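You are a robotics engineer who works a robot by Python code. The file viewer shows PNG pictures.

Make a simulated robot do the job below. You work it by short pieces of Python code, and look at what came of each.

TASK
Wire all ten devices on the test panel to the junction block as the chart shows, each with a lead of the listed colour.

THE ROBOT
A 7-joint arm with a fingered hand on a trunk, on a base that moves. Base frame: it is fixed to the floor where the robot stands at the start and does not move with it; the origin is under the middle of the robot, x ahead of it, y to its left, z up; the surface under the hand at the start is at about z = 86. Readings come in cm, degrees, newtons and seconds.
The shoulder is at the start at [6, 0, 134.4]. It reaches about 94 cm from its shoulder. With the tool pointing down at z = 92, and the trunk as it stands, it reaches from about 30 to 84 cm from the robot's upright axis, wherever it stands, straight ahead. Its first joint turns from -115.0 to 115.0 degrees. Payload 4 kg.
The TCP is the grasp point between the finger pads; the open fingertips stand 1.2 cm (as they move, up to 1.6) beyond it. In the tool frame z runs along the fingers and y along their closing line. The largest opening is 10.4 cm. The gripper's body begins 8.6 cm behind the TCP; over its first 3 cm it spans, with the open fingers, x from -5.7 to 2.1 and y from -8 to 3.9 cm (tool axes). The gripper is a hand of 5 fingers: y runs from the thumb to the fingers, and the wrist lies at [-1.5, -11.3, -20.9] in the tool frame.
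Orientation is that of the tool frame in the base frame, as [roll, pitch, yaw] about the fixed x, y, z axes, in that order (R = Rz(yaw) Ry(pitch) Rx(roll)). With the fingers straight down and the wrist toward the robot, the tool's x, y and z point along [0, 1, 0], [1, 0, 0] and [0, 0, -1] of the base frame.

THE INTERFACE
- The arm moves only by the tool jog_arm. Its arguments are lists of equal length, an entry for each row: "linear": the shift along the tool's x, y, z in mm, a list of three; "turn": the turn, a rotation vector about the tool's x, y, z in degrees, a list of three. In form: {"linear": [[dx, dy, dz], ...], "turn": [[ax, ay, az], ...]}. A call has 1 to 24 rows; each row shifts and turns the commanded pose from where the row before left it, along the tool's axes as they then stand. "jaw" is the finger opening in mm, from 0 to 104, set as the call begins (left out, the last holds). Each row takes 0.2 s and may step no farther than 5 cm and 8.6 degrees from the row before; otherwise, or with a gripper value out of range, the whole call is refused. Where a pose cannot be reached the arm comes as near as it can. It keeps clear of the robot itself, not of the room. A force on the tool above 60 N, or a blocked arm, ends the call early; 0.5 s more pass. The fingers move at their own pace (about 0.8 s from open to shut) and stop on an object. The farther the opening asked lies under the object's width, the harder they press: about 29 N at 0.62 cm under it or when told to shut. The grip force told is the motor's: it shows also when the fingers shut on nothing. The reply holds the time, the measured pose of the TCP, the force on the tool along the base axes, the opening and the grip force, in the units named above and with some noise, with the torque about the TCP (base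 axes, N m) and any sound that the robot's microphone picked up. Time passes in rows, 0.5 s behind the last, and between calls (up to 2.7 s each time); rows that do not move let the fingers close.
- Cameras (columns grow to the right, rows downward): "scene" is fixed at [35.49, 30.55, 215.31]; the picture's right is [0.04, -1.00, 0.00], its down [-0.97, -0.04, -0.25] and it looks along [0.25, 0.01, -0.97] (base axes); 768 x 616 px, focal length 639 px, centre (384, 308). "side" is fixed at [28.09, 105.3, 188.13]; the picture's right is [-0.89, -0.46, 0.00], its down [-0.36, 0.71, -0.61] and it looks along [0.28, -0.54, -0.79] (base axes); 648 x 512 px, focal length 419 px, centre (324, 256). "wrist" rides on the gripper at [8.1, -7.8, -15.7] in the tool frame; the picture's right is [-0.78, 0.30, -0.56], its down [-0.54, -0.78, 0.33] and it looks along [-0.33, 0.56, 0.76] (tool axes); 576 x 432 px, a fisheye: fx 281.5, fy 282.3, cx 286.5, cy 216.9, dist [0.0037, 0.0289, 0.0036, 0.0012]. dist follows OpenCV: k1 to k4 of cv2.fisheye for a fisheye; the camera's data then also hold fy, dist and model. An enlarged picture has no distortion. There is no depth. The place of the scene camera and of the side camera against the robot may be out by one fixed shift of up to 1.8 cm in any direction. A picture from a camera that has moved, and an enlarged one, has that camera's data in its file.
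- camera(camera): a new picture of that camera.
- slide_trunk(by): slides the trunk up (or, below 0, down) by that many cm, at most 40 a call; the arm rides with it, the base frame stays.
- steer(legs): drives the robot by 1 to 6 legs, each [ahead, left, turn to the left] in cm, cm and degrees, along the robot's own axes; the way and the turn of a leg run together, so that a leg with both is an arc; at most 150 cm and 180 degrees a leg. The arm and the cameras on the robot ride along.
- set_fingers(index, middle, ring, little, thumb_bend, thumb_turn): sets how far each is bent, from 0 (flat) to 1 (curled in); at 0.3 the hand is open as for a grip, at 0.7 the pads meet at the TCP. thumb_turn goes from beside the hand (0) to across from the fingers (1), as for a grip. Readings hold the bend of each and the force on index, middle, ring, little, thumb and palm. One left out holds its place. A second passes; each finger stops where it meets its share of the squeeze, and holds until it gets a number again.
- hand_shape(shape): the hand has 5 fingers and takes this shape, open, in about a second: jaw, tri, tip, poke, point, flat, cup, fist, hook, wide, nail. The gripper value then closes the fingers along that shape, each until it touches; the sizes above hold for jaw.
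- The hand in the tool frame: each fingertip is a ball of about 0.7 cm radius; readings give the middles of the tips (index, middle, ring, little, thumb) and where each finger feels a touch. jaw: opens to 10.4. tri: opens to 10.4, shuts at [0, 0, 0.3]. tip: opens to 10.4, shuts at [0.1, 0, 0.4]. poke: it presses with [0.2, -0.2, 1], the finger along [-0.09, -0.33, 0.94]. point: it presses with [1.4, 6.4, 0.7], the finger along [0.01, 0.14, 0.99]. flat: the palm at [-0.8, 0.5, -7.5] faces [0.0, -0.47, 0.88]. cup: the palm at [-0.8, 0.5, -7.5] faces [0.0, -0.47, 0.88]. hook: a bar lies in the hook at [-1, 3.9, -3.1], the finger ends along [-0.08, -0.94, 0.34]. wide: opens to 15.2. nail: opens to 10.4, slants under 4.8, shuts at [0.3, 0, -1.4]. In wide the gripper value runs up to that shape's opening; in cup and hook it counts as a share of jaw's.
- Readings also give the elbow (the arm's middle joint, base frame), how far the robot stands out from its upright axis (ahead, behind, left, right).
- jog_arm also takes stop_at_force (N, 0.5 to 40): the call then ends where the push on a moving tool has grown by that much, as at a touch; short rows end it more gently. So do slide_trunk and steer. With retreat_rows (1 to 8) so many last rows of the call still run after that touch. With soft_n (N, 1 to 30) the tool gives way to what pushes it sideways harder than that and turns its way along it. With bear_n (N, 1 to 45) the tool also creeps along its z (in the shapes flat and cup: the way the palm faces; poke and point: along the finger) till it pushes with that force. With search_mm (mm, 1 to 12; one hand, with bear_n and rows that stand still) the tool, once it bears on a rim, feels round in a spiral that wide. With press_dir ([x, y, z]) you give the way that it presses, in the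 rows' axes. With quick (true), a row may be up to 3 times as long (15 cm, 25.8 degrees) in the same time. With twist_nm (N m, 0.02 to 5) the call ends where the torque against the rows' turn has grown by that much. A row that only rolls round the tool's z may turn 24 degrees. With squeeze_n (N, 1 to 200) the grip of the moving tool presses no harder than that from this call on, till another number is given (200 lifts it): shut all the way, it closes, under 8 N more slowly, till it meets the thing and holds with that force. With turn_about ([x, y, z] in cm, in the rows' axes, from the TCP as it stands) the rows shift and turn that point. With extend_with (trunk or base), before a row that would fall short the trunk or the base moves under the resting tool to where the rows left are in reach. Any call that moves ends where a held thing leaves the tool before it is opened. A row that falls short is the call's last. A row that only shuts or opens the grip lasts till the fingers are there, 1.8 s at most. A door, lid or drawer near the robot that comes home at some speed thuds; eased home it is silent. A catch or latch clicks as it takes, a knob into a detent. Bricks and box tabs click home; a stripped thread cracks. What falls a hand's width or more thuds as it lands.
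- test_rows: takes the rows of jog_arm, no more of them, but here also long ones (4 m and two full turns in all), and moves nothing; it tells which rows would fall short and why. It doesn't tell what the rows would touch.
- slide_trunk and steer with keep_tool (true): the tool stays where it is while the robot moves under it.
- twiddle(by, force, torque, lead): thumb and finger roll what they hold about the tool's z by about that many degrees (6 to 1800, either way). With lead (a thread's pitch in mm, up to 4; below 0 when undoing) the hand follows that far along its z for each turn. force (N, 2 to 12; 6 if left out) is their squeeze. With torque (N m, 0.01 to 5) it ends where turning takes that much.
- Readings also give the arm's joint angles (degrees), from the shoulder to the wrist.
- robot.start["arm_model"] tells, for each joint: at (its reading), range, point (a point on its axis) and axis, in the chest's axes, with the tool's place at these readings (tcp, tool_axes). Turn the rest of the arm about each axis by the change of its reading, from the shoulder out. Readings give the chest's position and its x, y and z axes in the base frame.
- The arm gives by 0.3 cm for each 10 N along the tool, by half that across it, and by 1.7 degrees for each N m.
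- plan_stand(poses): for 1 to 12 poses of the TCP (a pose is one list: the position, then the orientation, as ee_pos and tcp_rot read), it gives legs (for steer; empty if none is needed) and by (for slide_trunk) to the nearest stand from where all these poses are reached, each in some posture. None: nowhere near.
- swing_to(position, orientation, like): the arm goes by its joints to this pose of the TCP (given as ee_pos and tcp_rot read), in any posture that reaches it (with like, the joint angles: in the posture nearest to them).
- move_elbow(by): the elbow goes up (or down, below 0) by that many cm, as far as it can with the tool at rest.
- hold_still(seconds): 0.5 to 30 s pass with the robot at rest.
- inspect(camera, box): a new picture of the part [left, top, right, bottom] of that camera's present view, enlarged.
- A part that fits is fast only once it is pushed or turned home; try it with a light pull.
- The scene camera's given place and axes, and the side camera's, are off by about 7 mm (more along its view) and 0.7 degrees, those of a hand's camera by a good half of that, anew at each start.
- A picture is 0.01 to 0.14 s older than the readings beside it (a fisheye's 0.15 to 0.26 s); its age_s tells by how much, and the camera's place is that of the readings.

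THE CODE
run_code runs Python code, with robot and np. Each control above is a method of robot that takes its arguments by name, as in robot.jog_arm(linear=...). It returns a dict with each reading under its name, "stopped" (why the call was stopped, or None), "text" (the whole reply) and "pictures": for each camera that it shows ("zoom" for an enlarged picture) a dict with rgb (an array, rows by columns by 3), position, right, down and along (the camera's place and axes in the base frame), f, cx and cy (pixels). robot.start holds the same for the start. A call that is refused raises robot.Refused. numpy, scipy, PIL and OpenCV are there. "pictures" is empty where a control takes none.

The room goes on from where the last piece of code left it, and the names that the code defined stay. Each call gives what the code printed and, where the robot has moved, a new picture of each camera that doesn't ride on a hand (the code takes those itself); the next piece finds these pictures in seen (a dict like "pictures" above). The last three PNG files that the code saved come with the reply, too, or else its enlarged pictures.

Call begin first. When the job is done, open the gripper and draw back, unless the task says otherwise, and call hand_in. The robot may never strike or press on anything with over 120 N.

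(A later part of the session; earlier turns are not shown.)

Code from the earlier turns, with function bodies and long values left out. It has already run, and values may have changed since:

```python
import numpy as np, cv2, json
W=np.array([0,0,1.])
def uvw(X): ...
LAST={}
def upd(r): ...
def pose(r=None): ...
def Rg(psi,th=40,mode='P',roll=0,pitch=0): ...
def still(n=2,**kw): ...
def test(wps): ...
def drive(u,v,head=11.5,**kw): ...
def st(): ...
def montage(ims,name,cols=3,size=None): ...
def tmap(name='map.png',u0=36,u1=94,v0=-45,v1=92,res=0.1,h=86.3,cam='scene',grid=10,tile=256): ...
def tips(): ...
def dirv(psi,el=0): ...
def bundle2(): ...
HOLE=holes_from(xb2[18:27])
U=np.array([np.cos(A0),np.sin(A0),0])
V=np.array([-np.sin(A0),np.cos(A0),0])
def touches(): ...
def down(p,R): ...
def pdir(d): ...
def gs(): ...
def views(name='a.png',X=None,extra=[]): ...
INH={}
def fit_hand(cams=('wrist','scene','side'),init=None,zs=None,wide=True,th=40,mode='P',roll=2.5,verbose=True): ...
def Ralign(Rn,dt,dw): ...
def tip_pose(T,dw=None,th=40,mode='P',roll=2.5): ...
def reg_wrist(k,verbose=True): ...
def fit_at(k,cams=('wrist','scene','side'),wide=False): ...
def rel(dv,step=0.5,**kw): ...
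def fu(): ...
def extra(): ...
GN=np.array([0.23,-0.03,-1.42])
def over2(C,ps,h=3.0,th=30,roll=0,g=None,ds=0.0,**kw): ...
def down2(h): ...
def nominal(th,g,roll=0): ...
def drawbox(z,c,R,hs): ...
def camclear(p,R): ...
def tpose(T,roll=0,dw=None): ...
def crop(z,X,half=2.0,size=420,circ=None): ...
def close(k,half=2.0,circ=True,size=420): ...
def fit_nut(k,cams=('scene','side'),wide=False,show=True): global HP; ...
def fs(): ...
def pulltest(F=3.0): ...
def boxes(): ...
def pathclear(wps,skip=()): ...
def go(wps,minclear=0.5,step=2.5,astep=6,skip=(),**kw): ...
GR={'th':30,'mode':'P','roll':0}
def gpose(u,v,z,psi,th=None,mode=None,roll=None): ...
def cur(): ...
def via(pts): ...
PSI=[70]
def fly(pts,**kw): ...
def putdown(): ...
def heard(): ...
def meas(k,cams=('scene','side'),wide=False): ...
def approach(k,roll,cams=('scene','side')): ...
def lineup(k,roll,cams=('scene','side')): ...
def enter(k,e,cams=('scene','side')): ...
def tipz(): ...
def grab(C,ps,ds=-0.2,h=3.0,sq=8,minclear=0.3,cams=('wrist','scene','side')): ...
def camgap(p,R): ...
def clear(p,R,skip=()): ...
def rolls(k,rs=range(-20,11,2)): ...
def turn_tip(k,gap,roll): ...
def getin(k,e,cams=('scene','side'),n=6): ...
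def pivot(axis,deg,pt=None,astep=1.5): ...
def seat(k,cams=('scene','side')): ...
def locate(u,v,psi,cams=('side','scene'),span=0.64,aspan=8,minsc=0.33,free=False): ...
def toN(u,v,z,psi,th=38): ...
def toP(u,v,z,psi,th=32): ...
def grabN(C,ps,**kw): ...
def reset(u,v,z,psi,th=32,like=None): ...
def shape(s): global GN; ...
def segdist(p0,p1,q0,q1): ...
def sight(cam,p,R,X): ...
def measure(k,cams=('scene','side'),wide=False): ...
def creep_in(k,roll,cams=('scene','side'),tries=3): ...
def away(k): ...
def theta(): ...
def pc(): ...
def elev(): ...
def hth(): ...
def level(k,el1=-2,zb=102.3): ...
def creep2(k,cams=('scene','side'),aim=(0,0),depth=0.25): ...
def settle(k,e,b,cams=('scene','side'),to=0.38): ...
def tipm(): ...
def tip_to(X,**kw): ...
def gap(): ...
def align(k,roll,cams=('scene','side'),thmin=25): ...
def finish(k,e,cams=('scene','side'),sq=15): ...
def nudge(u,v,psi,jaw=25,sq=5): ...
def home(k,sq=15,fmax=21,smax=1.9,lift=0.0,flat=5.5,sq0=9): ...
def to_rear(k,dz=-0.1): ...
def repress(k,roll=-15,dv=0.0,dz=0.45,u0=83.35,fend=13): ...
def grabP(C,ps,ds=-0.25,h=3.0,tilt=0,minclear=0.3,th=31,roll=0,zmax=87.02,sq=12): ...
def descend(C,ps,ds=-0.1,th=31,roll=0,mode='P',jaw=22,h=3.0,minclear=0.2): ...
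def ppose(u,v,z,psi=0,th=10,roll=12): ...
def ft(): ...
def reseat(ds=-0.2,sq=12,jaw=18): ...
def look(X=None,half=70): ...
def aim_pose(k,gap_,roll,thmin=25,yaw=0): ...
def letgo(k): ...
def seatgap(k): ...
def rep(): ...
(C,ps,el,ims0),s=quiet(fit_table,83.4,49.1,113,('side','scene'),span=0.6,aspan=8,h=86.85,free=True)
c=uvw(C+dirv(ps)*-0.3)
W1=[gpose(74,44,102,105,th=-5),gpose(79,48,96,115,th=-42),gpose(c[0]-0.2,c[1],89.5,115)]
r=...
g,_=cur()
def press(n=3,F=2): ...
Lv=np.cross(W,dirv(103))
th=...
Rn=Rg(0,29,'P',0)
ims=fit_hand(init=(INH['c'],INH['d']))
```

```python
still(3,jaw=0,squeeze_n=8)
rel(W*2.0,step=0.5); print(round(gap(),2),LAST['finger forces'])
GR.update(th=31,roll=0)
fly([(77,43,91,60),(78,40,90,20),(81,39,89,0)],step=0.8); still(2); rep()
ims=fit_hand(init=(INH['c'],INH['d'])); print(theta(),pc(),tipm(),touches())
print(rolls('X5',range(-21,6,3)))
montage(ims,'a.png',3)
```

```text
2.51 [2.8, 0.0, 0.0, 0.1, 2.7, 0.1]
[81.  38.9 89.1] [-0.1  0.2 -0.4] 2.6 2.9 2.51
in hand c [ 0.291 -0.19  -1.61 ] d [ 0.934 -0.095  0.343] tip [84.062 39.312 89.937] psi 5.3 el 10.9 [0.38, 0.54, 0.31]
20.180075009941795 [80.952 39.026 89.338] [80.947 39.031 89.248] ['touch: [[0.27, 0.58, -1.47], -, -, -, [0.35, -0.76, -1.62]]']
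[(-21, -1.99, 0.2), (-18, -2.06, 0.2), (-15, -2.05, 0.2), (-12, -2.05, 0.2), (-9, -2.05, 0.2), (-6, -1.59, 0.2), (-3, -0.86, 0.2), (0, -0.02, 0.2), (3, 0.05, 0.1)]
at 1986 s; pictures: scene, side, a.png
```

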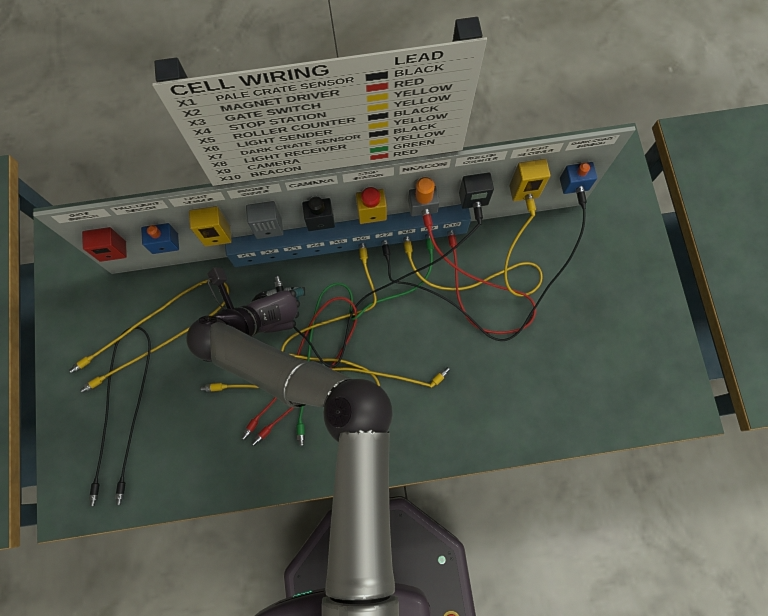

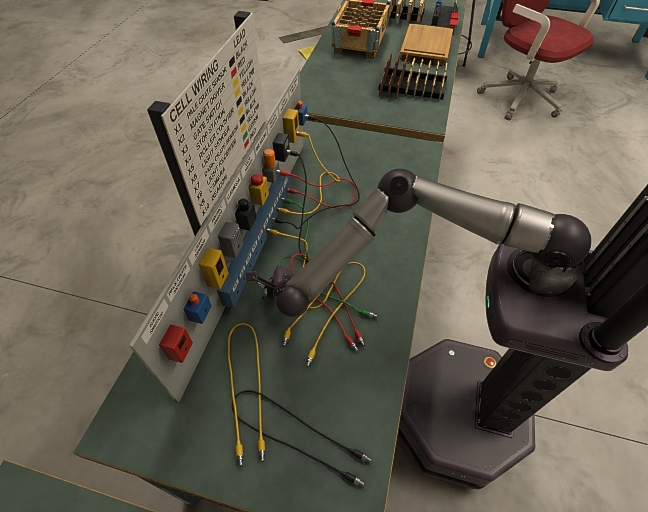

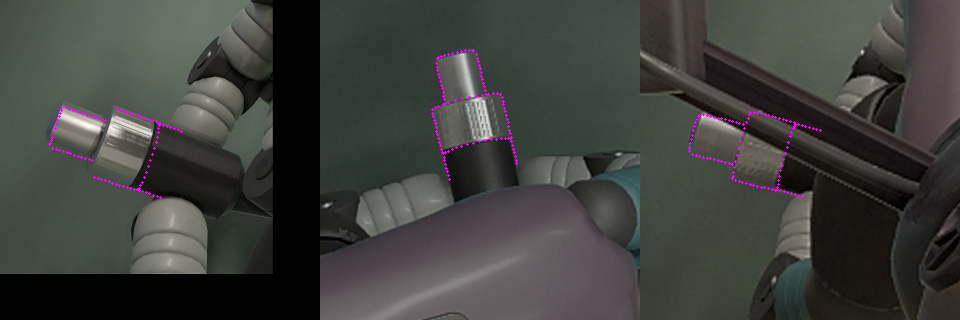

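```python
def level(v,el1=-2,zb=102.3):
    el=elev()+3
    P=lambda e: np.array([88.25-(3.18*np.cos(np.radians(e))-.45*np.sin(np.radians(e))),v,zb-(3.18*np.sin(np.radians(e))+.45*np.cos(np.radians(e)))])
    def to(X,**kw):
        d=X-pc(); p,R=pose(); D=U*d[0]+V*d[1]+W*d[2]; c=clear(p+D,R)
        if c[0]<0.4: raise RuntimeError(f'close {c}')
        return rel(D,**kw)
    a=P(el)-[0,0,0.25]; b=a.copy(); b[0]=min(pc()[0],83.5)
    to(b,step=0.8,stop_at_force=3); r=to(a,step=0.5,stop_at_force=3)
    if r['stopped']: raise RuntimeError('touched early')
    for e in np.linspace(el,el1,3)[1:]:
        r=to(P(e),step=0.2,stop_at_force=3)
        if r['stopped']: break
    still(2); print('levelled at',pc(),fu().round(1),LAST['finger forces'])
    INH['d']=pose()[1].T@(U*np.cos(np.radians(el1))+W*np.sin(np.radians(el1)))
    rel(-U*2.5,step=0.4); still(2)
level(39,el1=-3,zb=88.97)
still(3,jaw=0,squeeze_n=12); rep()
fly([(80,33,92,0),(80,26,92,0)],step=0.8); still(2); rep()
ims=fit_hand(init=(INH['c'],INH['d'])); print(theta(),pc(),tipm(),touches())
k='X5'; print(rolls('X5',range(-21,6,3)))
montage(ims+close(k,size=320),'a.png',3); st()
```

```text
levelled at [85.07  39.231 88.788] [-0.3 -0.5 -1.8] [4.7, 0.0, 0.0, 0.0, 3.4, 0.1]
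[82.8 39.  88.6] [ 0.2  0.3 -0.1] 5.2 5.3 2.51
[79.9 25.8 92.1] [ 0.4  0.4 -0.1] 5.3 5.3 2.51
in hand c [ 0.383 -0.255 -1.368] d [ 0.828 -0.057  0.558] tip [83.199 26.224 91.952] psi 3.7 el -3.0 [0.53, 0.56, 0.48]
34.015374743367715 [80.03  26.02  92.119] [79.87  25.944 92.049] ['touch: [[0.44, 0.6, -1.39], -, -, -, [0.22, -0.84, -1.44]]']
[(-21, 0.88, 0.6), (-18, 0.88, 0.6), (-15, 0.88, 0.6), (-12, 0.88, 0.6), (-9, 0.95, 0.6), (-6, 1.1, 0.5), (-3, 1.33, 0.3), (0, 1.58, 0.2), (3, 1.19, 0.1)]
tcp [80.407 25.766 90.75 ] rot [179.9, -31.0, 12.2] q [24.3, 78.1, 54.5, 79.5, 63.1, -75.8, -14.9] F [-0.2, -0.7, 0.1] w 0.87 base (array([ 9.925, 30.559]), 11.4) elb [ 47.176  16.125 126.1  ]
at 2001 s; pictures: scene, side, a.png
```

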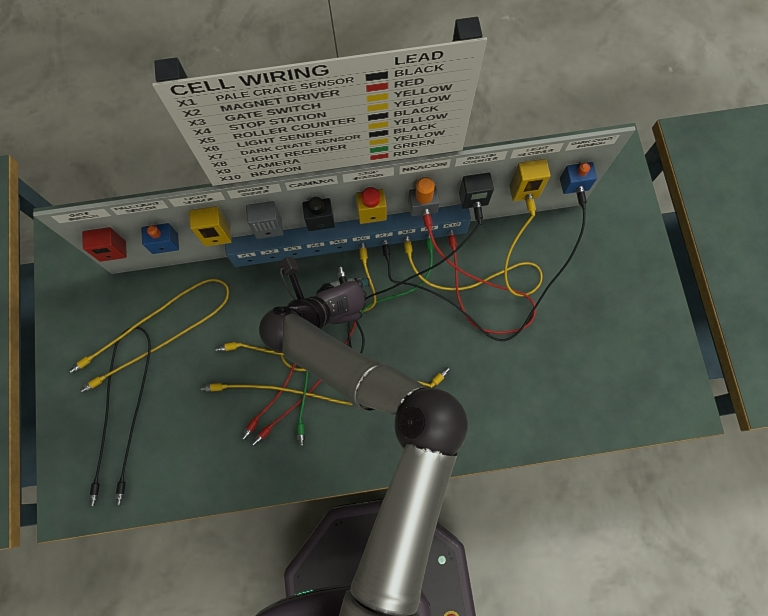

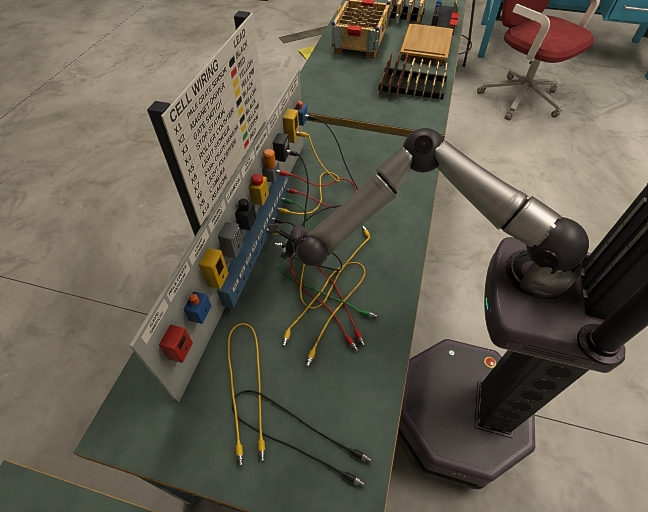

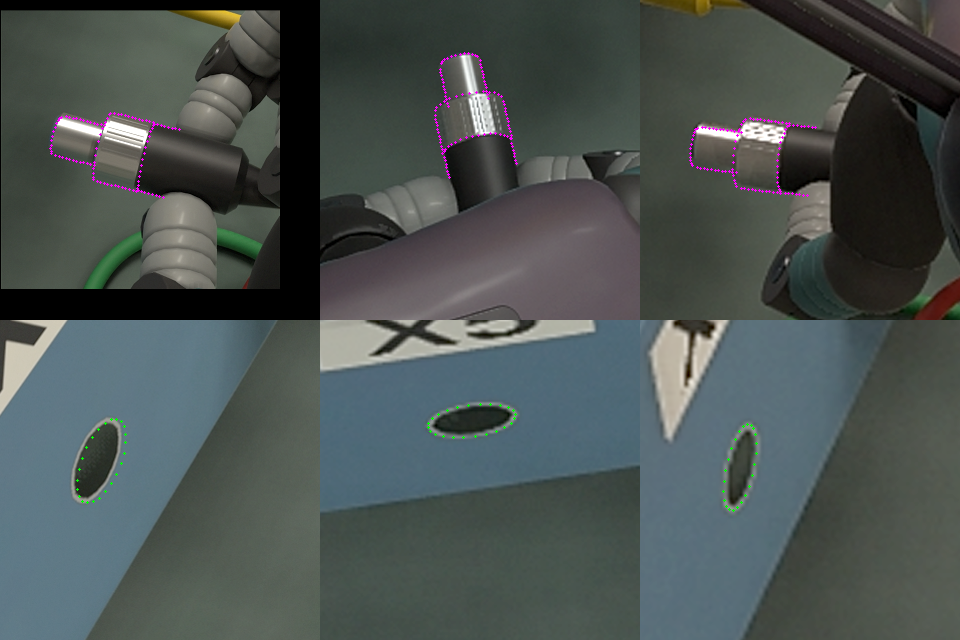

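```python
ims=align(k,-0.5,thmin=31)
e,b,f,ims=creep2(k,aim=(0,-0.09))
montage(ims+close(k,size=320),'a.png',5)
```

```text
final (0.2, 'inD', 'plugX6')
  tip-hole [-2.42  0.09  0.09] dir 0.1 2.4 [0.69, 0.51]
  theta 31.6 gap 2.51 [-0.   0.3  0.1]
  tip-hole [-1.53 -0.07  0.02] dir 0.2 1.3 [0.73, 0.55]
  theta 30.3 hand 31.5
  tip-hole [-1.53 -0.07  0.02] dir -0.1 1.2 [0.72, 0.55]
  tip-hole [-0.96  0.1  -0.02] dir 0.1 -0.1 [0.69, 0.52]
  tip-hole [-0.58  0.02 -0.06] dir 0.5 0.3 [0.68, 0.47]
  tip-hole [-0.25  0.04 -0.18] dir 0.8 -0.3 [0.63, 0.47]
  tip-hole [-0.15 -0.01 -0.07] dir 1.1 -0.2 [0.63, 0.48]
 F [-1.7  0.4 -0.2] tip-hole [ 0.227  0.017 -0.039] body [-0.129 -0.12 ] dir 2.6 1.5 1.5 [0.65, 0.47]
at 2014 s; pictures: scene, side, a.png
```

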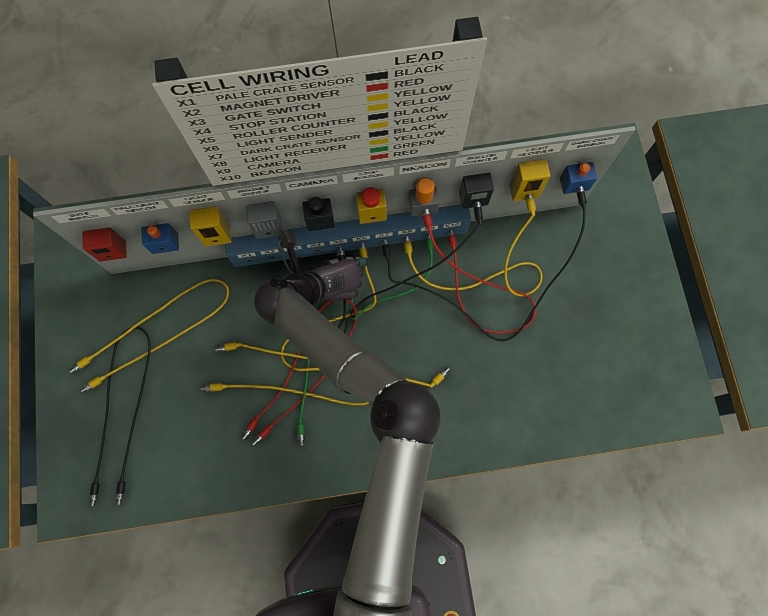

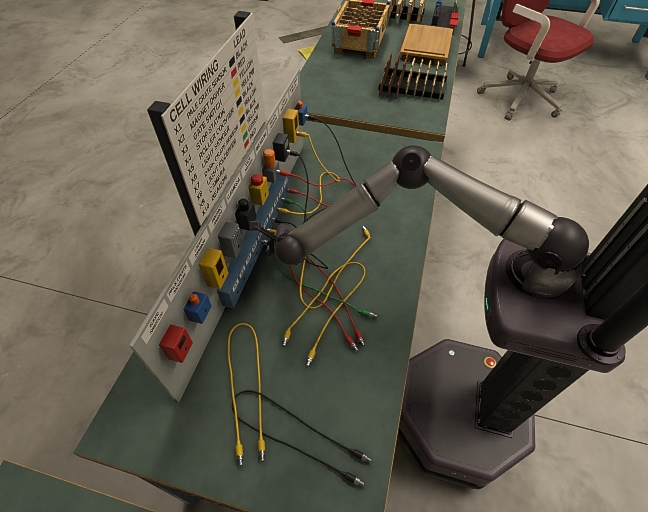

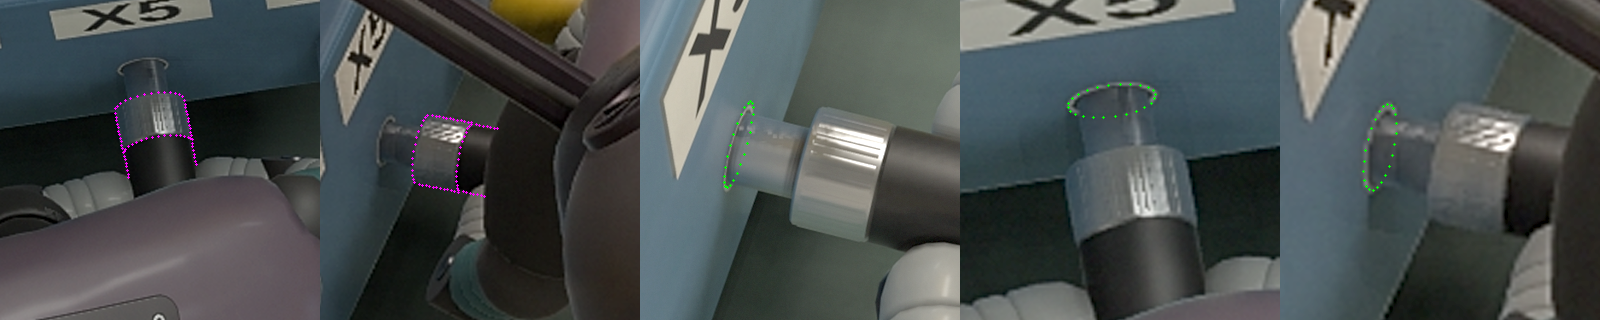

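```python
still(3,jaw=0,squeeze_n=9); rel(U*0.08+V*0.14+W*0.06,step=0.06); still(3); fs(); e,b,ims=fit_nut(k)
sn=finish(k,e)
```

```text
F [-2.961 -0.487 -0.49 ] ff 8.8 9.0 0.0 shear 0.07 -0.12 tcp [85.246 25.504 89.94 ] []
tip-hole [ 0.249  0.013 -0.11 ] body [-0.054 -0.035] dir 1.2 -1.4 -1.4 [0.67, 0.49]
 F [-5.3 -0.4 -0.9] tip-hole [ 0.35   0.012 -0.093] body [-0.058 -0.006] dir 1.3 -1.6 -1.6 [0.66, 0.43]
   ['heard: snap'] at 1.05
  push -5.3/-0.5/-1.2(2.40) -7.4/-0.6/-0.8(2.29) -6.7/-0.7/-0.9(2.24) -11.5/-0.3/-0.3(2.32) -12.4/0.3/-0.8(2.32) -14.3/1.1/-0.1(2.32) -11.0/0.7/-0.4(2.32)
F [-11.001   0.737  -0.37 ] ff 16.6 14.6 0.0 shear 0.07 -0.04 tcp [86.332 25.523 89.85 ] []
snap True
  seat X5 gap 0.08 score 0.20
at 2030 s; pictures: scene, side, a.png
```

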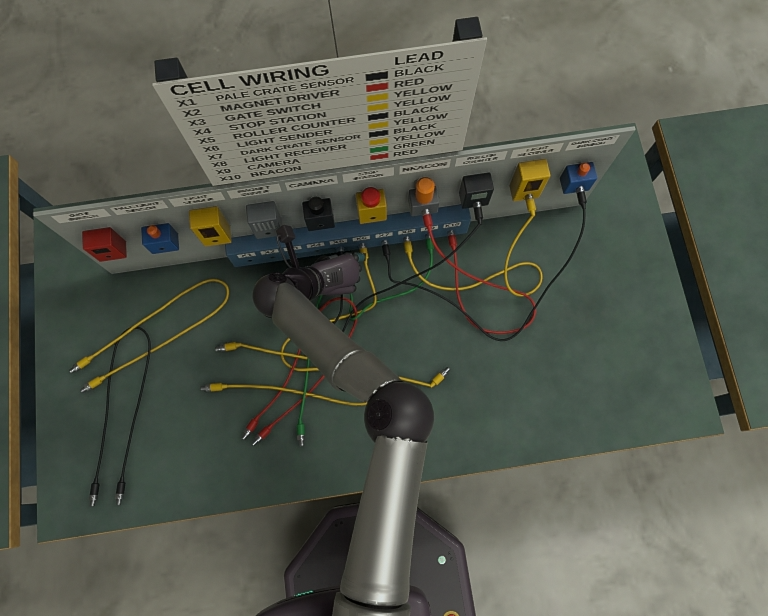

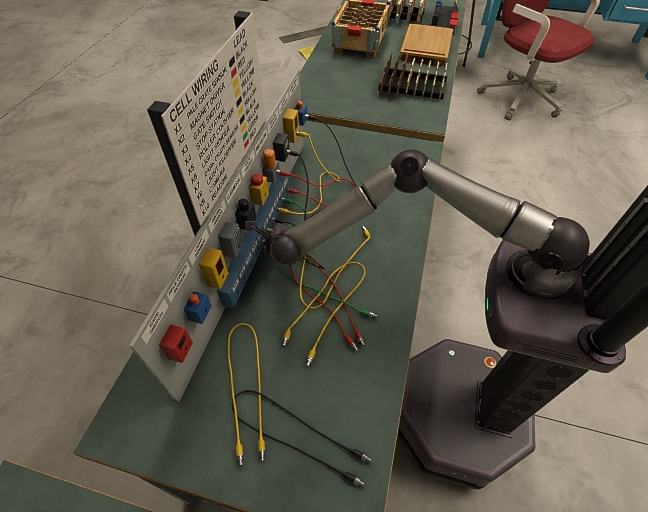

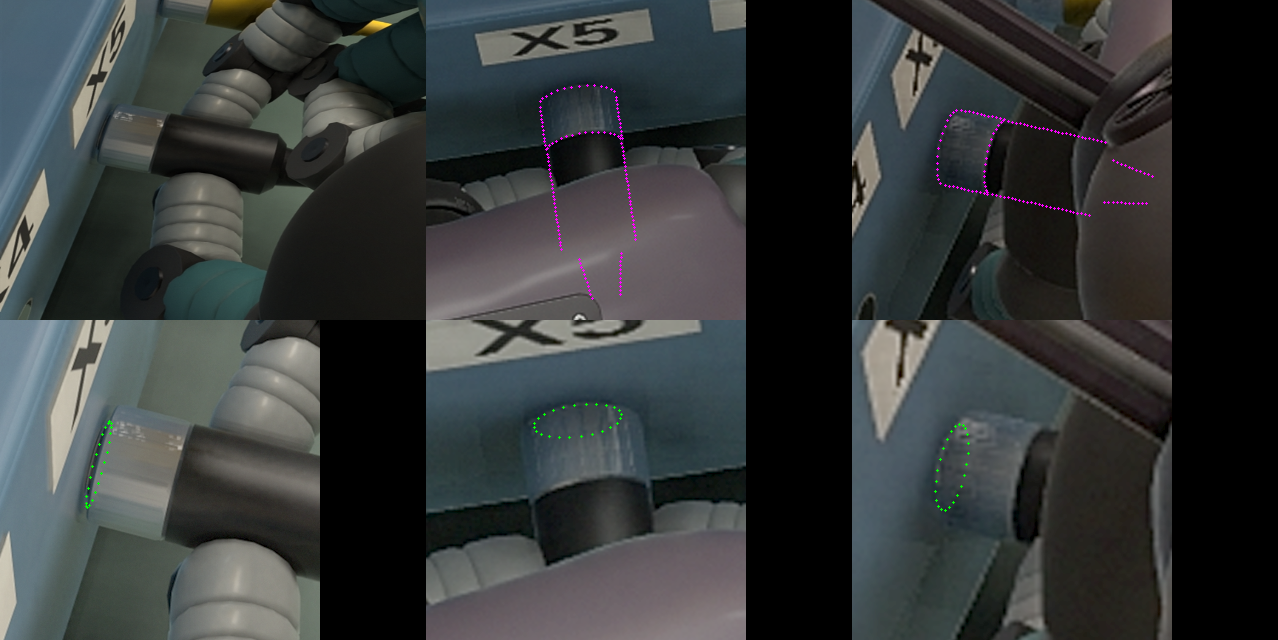

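```python
letgo(k)
g_,ims=seatgap(k)
if g_>0.09: ims=repress(k,roll=-3,u0=83.4)
seat('X6')
fly([(70,22,104,0)],step=2.5); reset(52,8,108,60,th=31)
raw=tmap('map.png',40,94,0,90,0.065)
```

```text
last push -14.8
  pull 4.7 []
  slid [4.  0.5 0.7] [3.2, 0.0, 0.0, 0.1, 3.5, 0.0]
  open [4.2, 0.1, 0.0, 0.0, 0.0, 0.0]
  seat X5 gap 0.08 score 0.30
  seat X6 gap 0.02 score 0.22
tcp [ 52.39    8.493 106.67 ] rot [-179.9, -30.8, 71.8] q [82.5, 25.9, 35.4, 122.1, 70.4, 25.1, -76.1] F [0.2, 0.1, -0.4] w 2.81 base (array([ 9.925, 30.559]), 11.4) elb [ 17.829  15.288 151.31 ]
at 2052 s; pictures: scene, side, map.png
```

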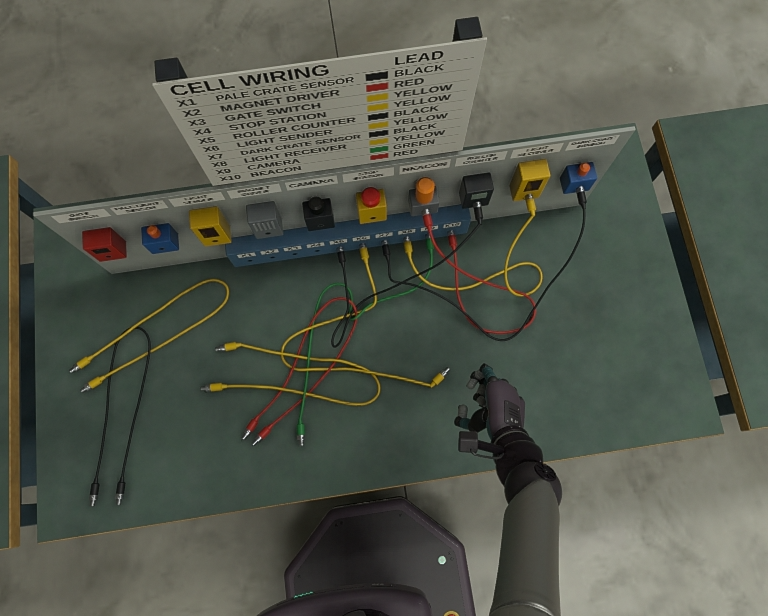

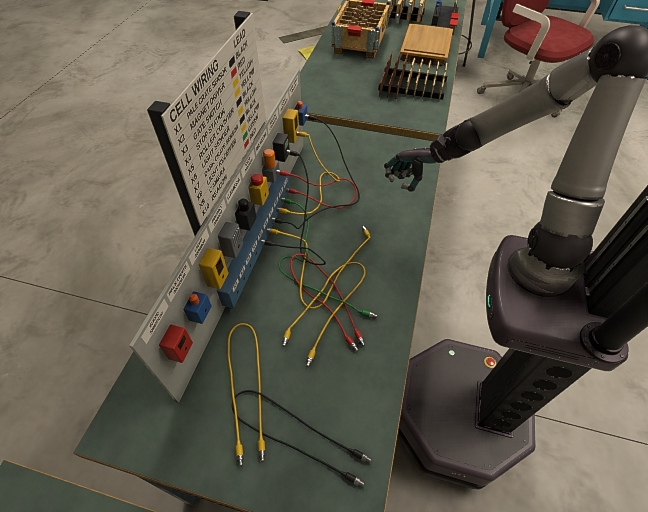

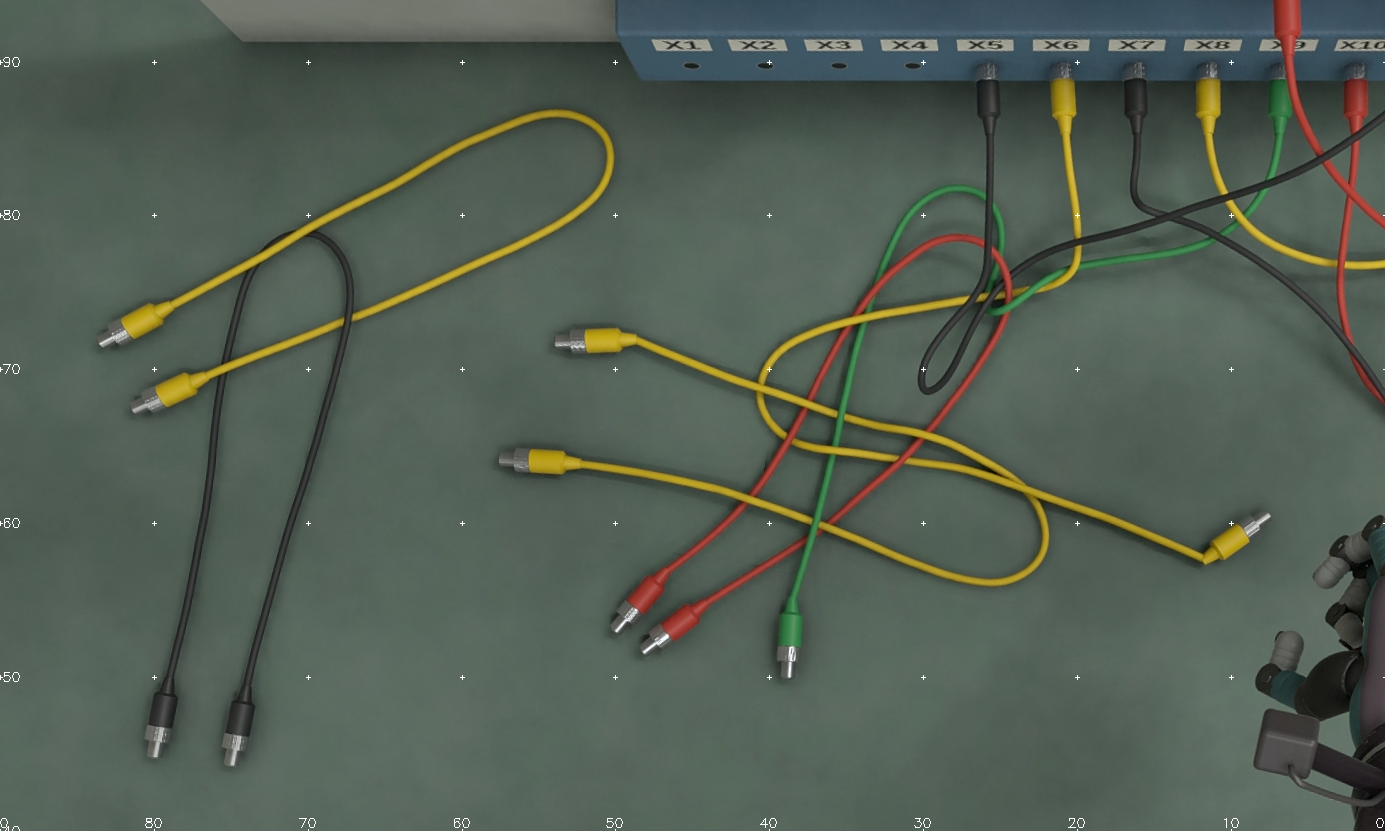

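```python
C,ps,ims0=locate(71.8,50.7,88)
c=uvw(C); still(3,jaw=25)
drive(10,35)
fly([(62,30,104,80),(c[0],c[1],96,ps)],step=2.5); st()
ims=grabP(C,ps,ds=-0.25)
montage(ims0+ims,'a.png',5)
```

```text
plug [71.795 50.636 86.65 ] psi 91.9 el 0.0 score 0.64
tcp [71.982 51.094 94.72 ] rot [179.7, -30.8, 103.5] q [38.3, 76.6, 64.0, 98.7, 62.0, -21.8, -86.0] F [0.3, -0.2, -0.2] w 2.53 base (array([ 9.849, 34.803]), 11.4) elb [ 42.77   13.508 128.   ]
pressed z 86.76 86.95 [1.0, 0.1, 0.2, 0.0, 2.5, 0.0] 1 off [-0.14 -0.07]
closed z 86.88 86.89 gap 2.52 [6.7, 0.0, 0.0, 0.0, 8.5, 0.0]
lifted gap 2.55 [5.2, 0.1, 0.0, 0.0, 5.6, 0.0] [-0.3 -0.5 -0.6]
plug axis above tips -0.04 psi 95.7 el 1.0 [0.58, 0.55, 0.63] theta 30.5
at 2069 s; pictures: scene, side, a.png
```

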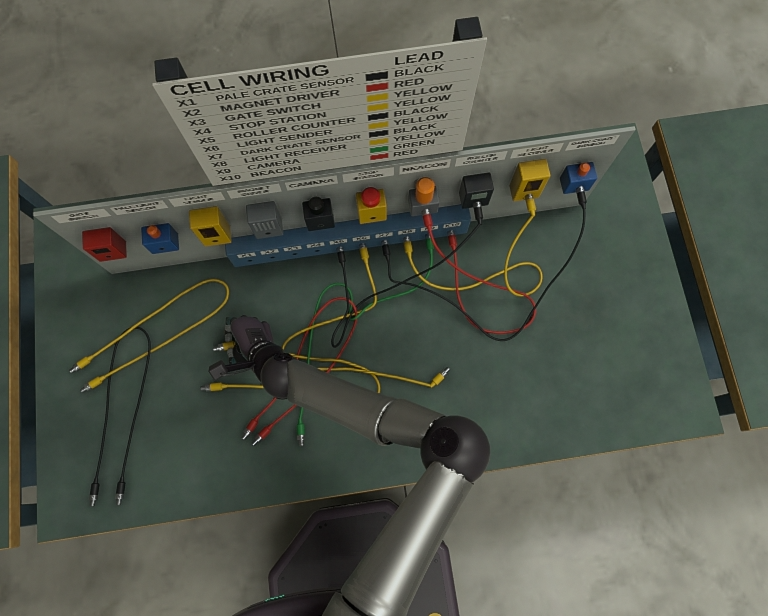

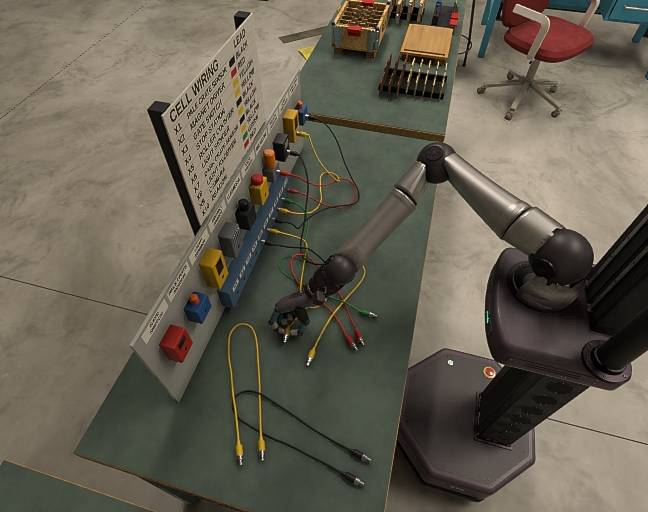

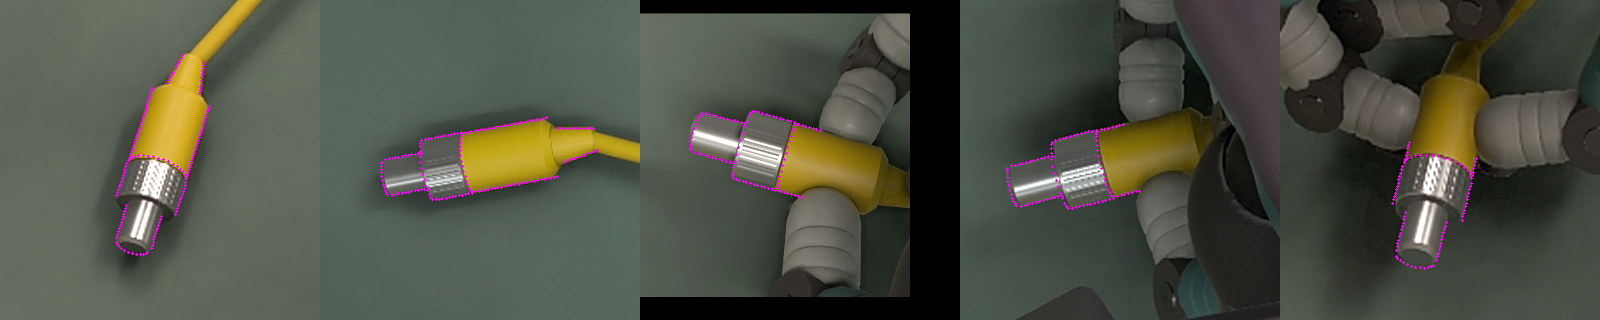

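```python
still(3,jaw=0,squeeze_n=15)
fly([(78,52,92,70)],step=0.7); still(2); rep()
fly([(80,42,94,30),(79,31,93,0)],step=0.8); still(2); rep()
k='X4'
ims=fit_hand(init=(INH['c'],INH['d'])); print(theta(),pc(),tipm()); print(rolls(k,range(-21,6,3)))
for r_ in range(-24,7,3): 
    P_=aim_pose(k,0.2,r_,31)[0]; print(r_,round(sight('side',*P_,HOLE[k]-U*1.2),1),round(sight('scene',*P_,HOLE[k]-U*1.2),1),end=' | ')
montage(ims+close(k,size=320),'a.png',3); st()
```

```text
[77.9 52.  92. ] [-0.7 -0.3  0.2] 6.3 6.3 2.51
[78.9 30.8 92.8] [-0.   0.5 -0. ] 6.3 6.4 2.51
in hand c [ 0.438 -0.175 -1.196] d [ 0.879 -0.068  0.473] tip [82.38  31.2   92.847] psi 4.0 el 2.8 [0.46, 0.5, 0.42]
28.27481377332845 [79.212 30.981 92.691] [78.975 30.935 92.873]
[(-21, -0.1, 0.7), (-18, 0.25, 0.7), (-15, 0.48, 0.7), (-12, -0.23, 0.7), (-9, -0.75, 0.7), (-6, -0.75, 0.7), (-3, -0.75, 0.6), (0, -0.75, 0.4), (3, -0.74, 0.3)]
-24 3.1 3.4 | -21 2.9 3.2 | -18 2.7 3.0 | -15 1.9 2.9 | -12 1.0 2.7 | -9 0.1 2.6 | -6 -0.7 2.6 | -3 -0.0 2.6 | 0 0.9 2.6 | 3 1.4 2.6 | 6 1.3 2.7 | tcp [79.454 30.806 91.44 ] rot [-180.0, -31.1, 11.8] q [32.4, 95.6, 78.2, 81.9, 41.1, -92.4, -25.1] F [-0.1, -0.3, -0.9] w 0.92 base (array([ 9.849, 34.803]), 11.4) elb [ 45.311  15.952 116.16 ]
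at 2080 s; pictures: scene, side, a.png
```

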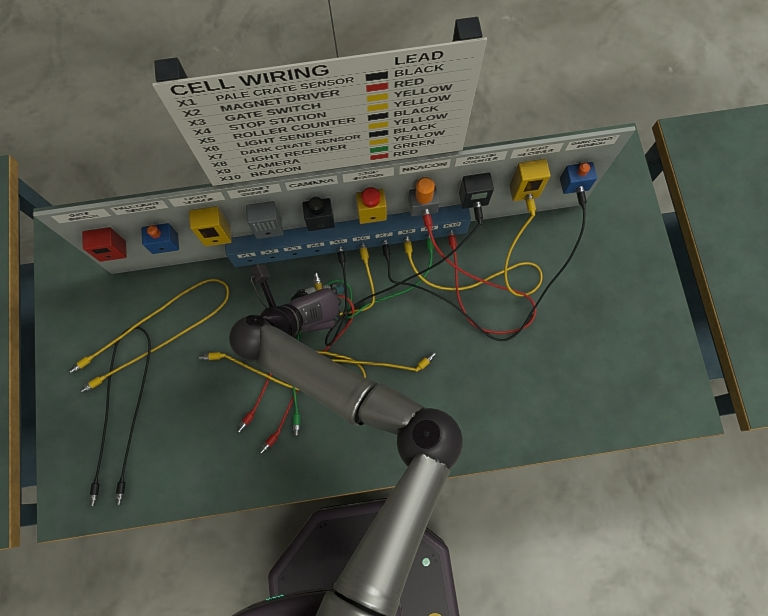

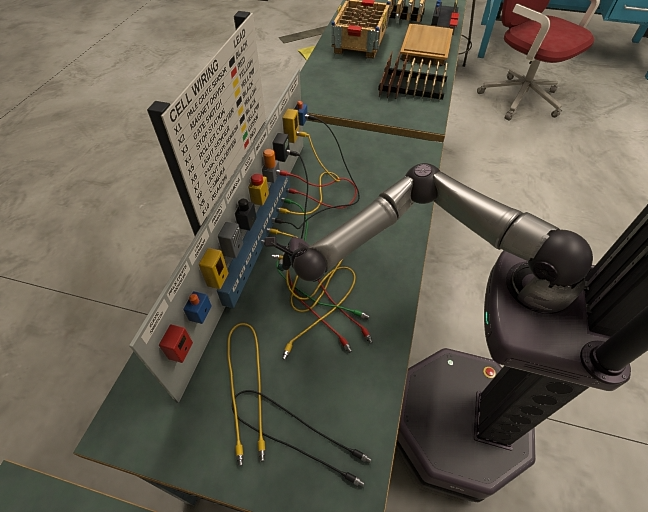

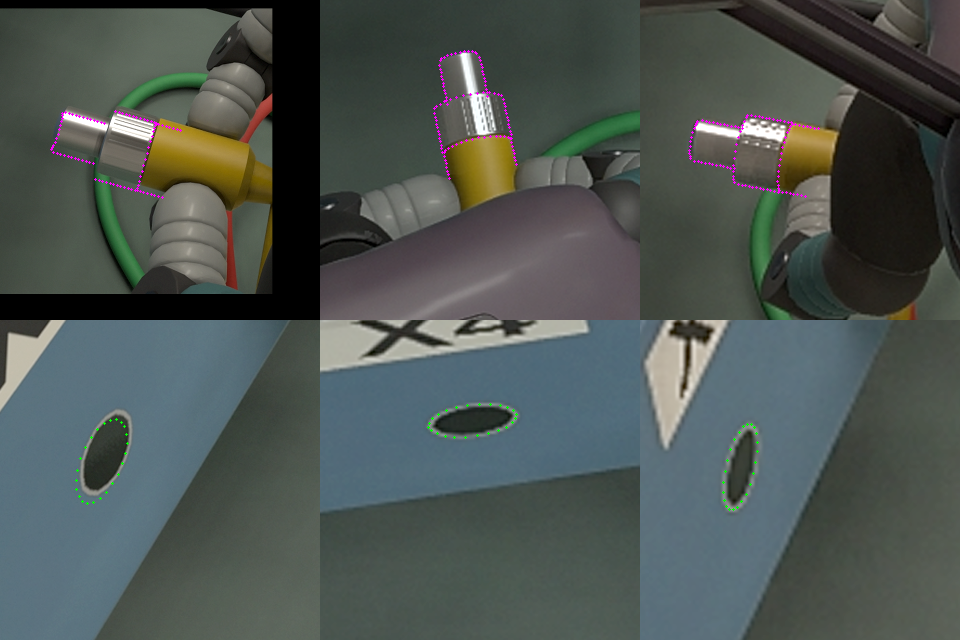

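```python
upd(robot.move_elbow(by=12)); st()
ims=align(k,-16,thmin=31)
e,b,f,ims=creep2(k,aim=(0,-0.08))
montage(ims+close(k,size=320),'a.png',5)
```

```text
tcp [79.451 30.837 91.4  ] rot [179.9, -31.3, 12.0] q [29.3, 89.9, 67.1, 80.6, 48.9, -85.2, -18.1] F [-0.3, 0.5, 1.1] w 0.95 base (array([ 9.849, 34.803]), 11.4) elb [ 46.331  17.516 122.31 ]
final (0.89, 'cam', 'MAGNET')
  tip-hole [-2.48  0.15  0.11] dir 1.1 0.8 [0.66, 0.5]
  theta 30.0 gap 2.48 [-0.   0.1 -0.2]
  tip-hole [-1.44 -0.02  0.05] dir -0.6 1.2 [0.71, 0.56]
  theta 29.8 hand 32.1
  tip-hole [-1.44 -0.02  0.05] dir -0.7 1.2 [0.71, 0.56]
  tip-hole [-0.9  -0.06 -0.02] dir -0.3 1.1 [0.7, 0.53]
  tip-hole [-0.62  0.01 -0.14] dir -0.2 0.3 [0.7, 0.51]
  tip-hole [-0.31 -0.01 -0.12] dir -0.1 -0.3 [0.66, 0.5]
  tip-hole [-0.13 -0.02 -0.09] dir -0.2 -0.1 [0.62, 0.5]
 F [-1.8 -0.3 -0.2] tip-hole [ 0.203 -0.002 -0.12 ] body [ 0.177 -0.064] dir -3.2 -1.0 -1.0 [0.66, 0.54]
at 2096 s; pictures: scene, side, a.png
```

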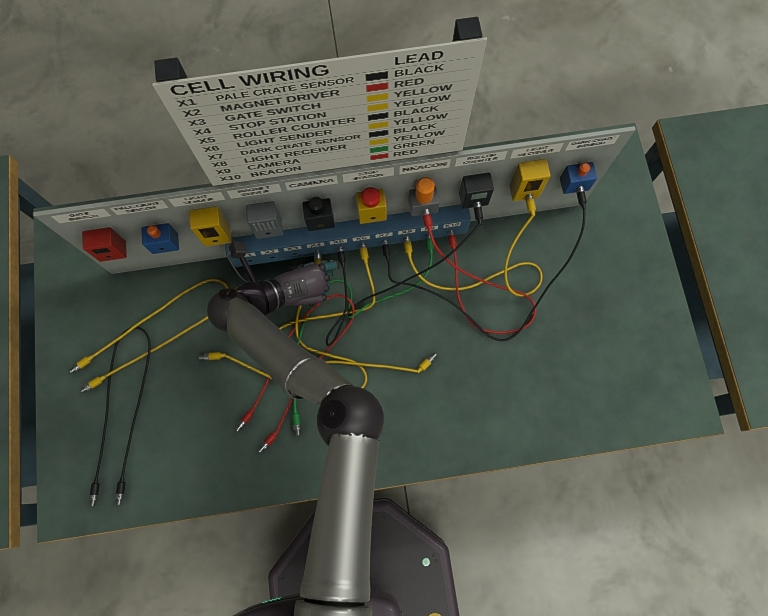

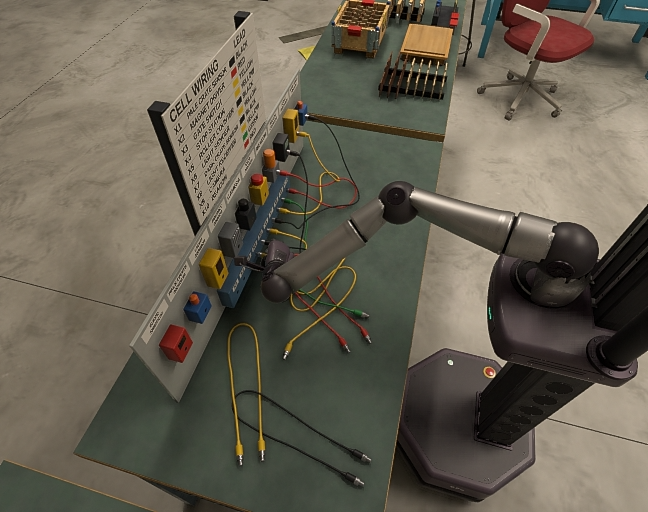

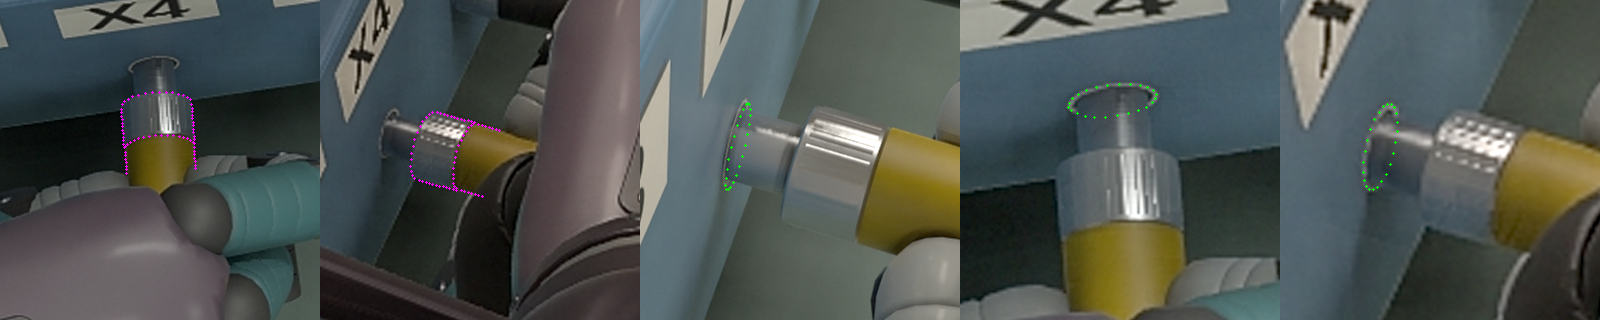

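```python
def centre(k,e,b,zb=-0.03):
    still(3,jaw=0,squeeze_n=9); rel(U*0.08-V*b[1]*0.8-W*(b[2]-zb)*0.6,step=0.06); still(3); fs(); return fit_nut(k)
e,b,ims=centre(k,e,b)
sn=finish(k,e)
```

```text
F [-3.347  0.554 -0.45 ] ff 8.1 8.6 0.0 shear -0.13 0.68 tcp [85.24  29.796 90.1  ] []
tip-hole [ 0.256 -0.02  -0.127] body [ 0.048 -0.153] dir -1.2 0.5 0.5 [0.65, 0.54]
 F [-5.   0.3 -0.5] tip-hole [ 0.305 -0.009 -0.141] body [ 0.043 -0.176] dir -0.9 0.6 0.6 [0.65, 0.51]
   ['heard: snap'] at 1.05
  push -5.3/0.4/-0.3(2.41) -6.4/0.6/-0.2(2.39) -8.9/-0.6/-0.4(2.46) -11.8/-1.2/-0.5(2.41) -11.6/-3.4/-0.9(2.47) -12.0/-3.1/-1.3(2.47) -13.9/-3.6/0.3(2.47)
F [-13.878  -3.618   0.31 ] ff 21.9 16.4 0.0 shear 0.43 0.81 tcp [86.09 29.66 90.03] []
snap True
  seat X4 gap 0.10 score 0.14
at 2112 s; pictures: scene, side, a.png
```

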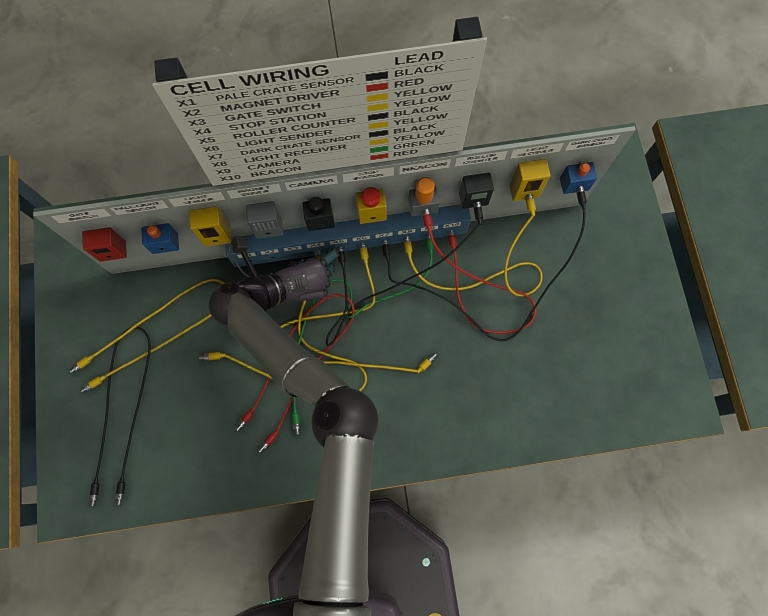

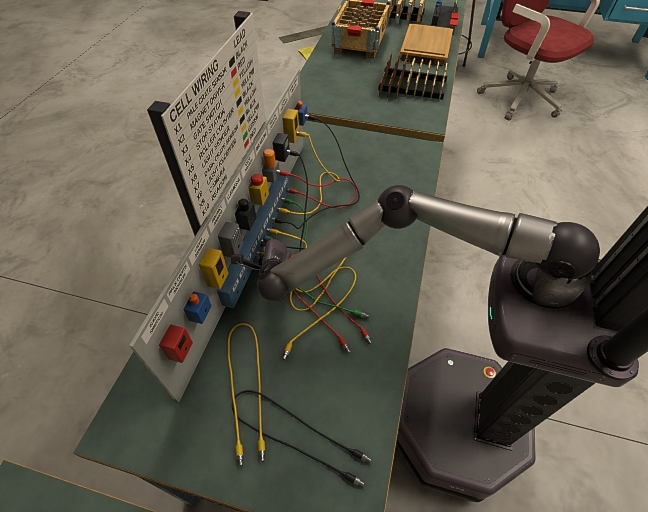

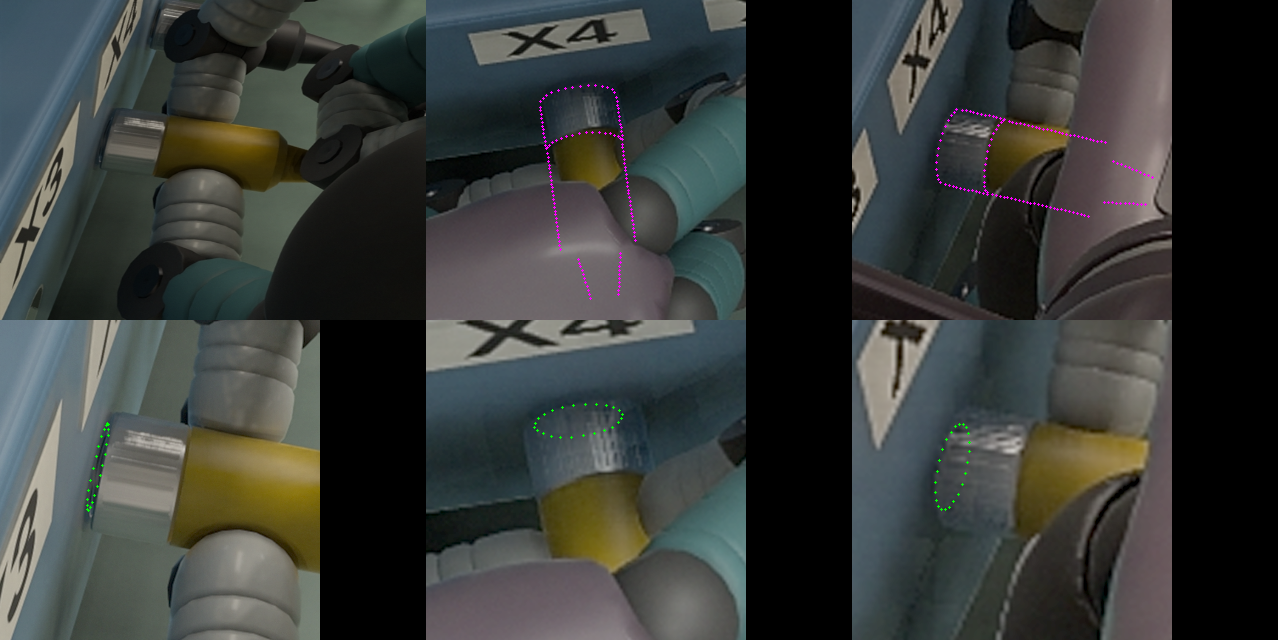

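```python
letgo(k)
g_,ims=seatgap(k)
if g_>0.09: ims=repress(k,roll=-3,u0=83.4)
seat('X5')
fly([(68,32,106,0)],step=2.5); drive(10,60); reset(56,52,108,60,th=31)
raw=tmap('map.png',40,94,20,92,0.06)
```

```text
last push -13.9
  pull 3.9 []
  slid [3.  0.1 0.2] [2.8, 0.0, 0.0, 0.1, 3.1, 0.0]
  open [0.0, 0.1, 0.0, 0.0, 0.0, 0.0]
  seat X4 gap 0.10 score 0.32
(0.9, 'inD', 'plugX5')
[[83.49 29.77 92.03]
 [83.22 31.16 91.97]] gap 1.43
F [-0.303 -0.57   0.4  ] ff 0.0 0.0 0.0 shear 0.27 0.06 tcp [83.855 30.207 90.68 ] []
-2.5/-1.1/0.8 -5.5/-0.5/-0.3 -6.5/0.1/0.7 -9.0/-0.7/0.2 -12.2/-0.8/0.2 -15.1/-0.4/0.4
[[83.66 29.8  92.02]
 [83.39 31.19 91.96]]
  seat X4 gap 0.04 score 0.30
  seat X5 gap 0.08 score 0.31
tcp [ 56.269  52.454 106.75 ] rot [-179.9, -31.4, 71.6] q [74.4, 23.3, 52.6, 133.9, -40.4, -11.1, 51.8] F [-0.4, -0.7, 0.1] w 2.61 base (array([10.284, 60.453]), 11.2) elb [ 19.691  47.198 152.18 ]
at 2153 s; pictures: scene, side, map.png
```

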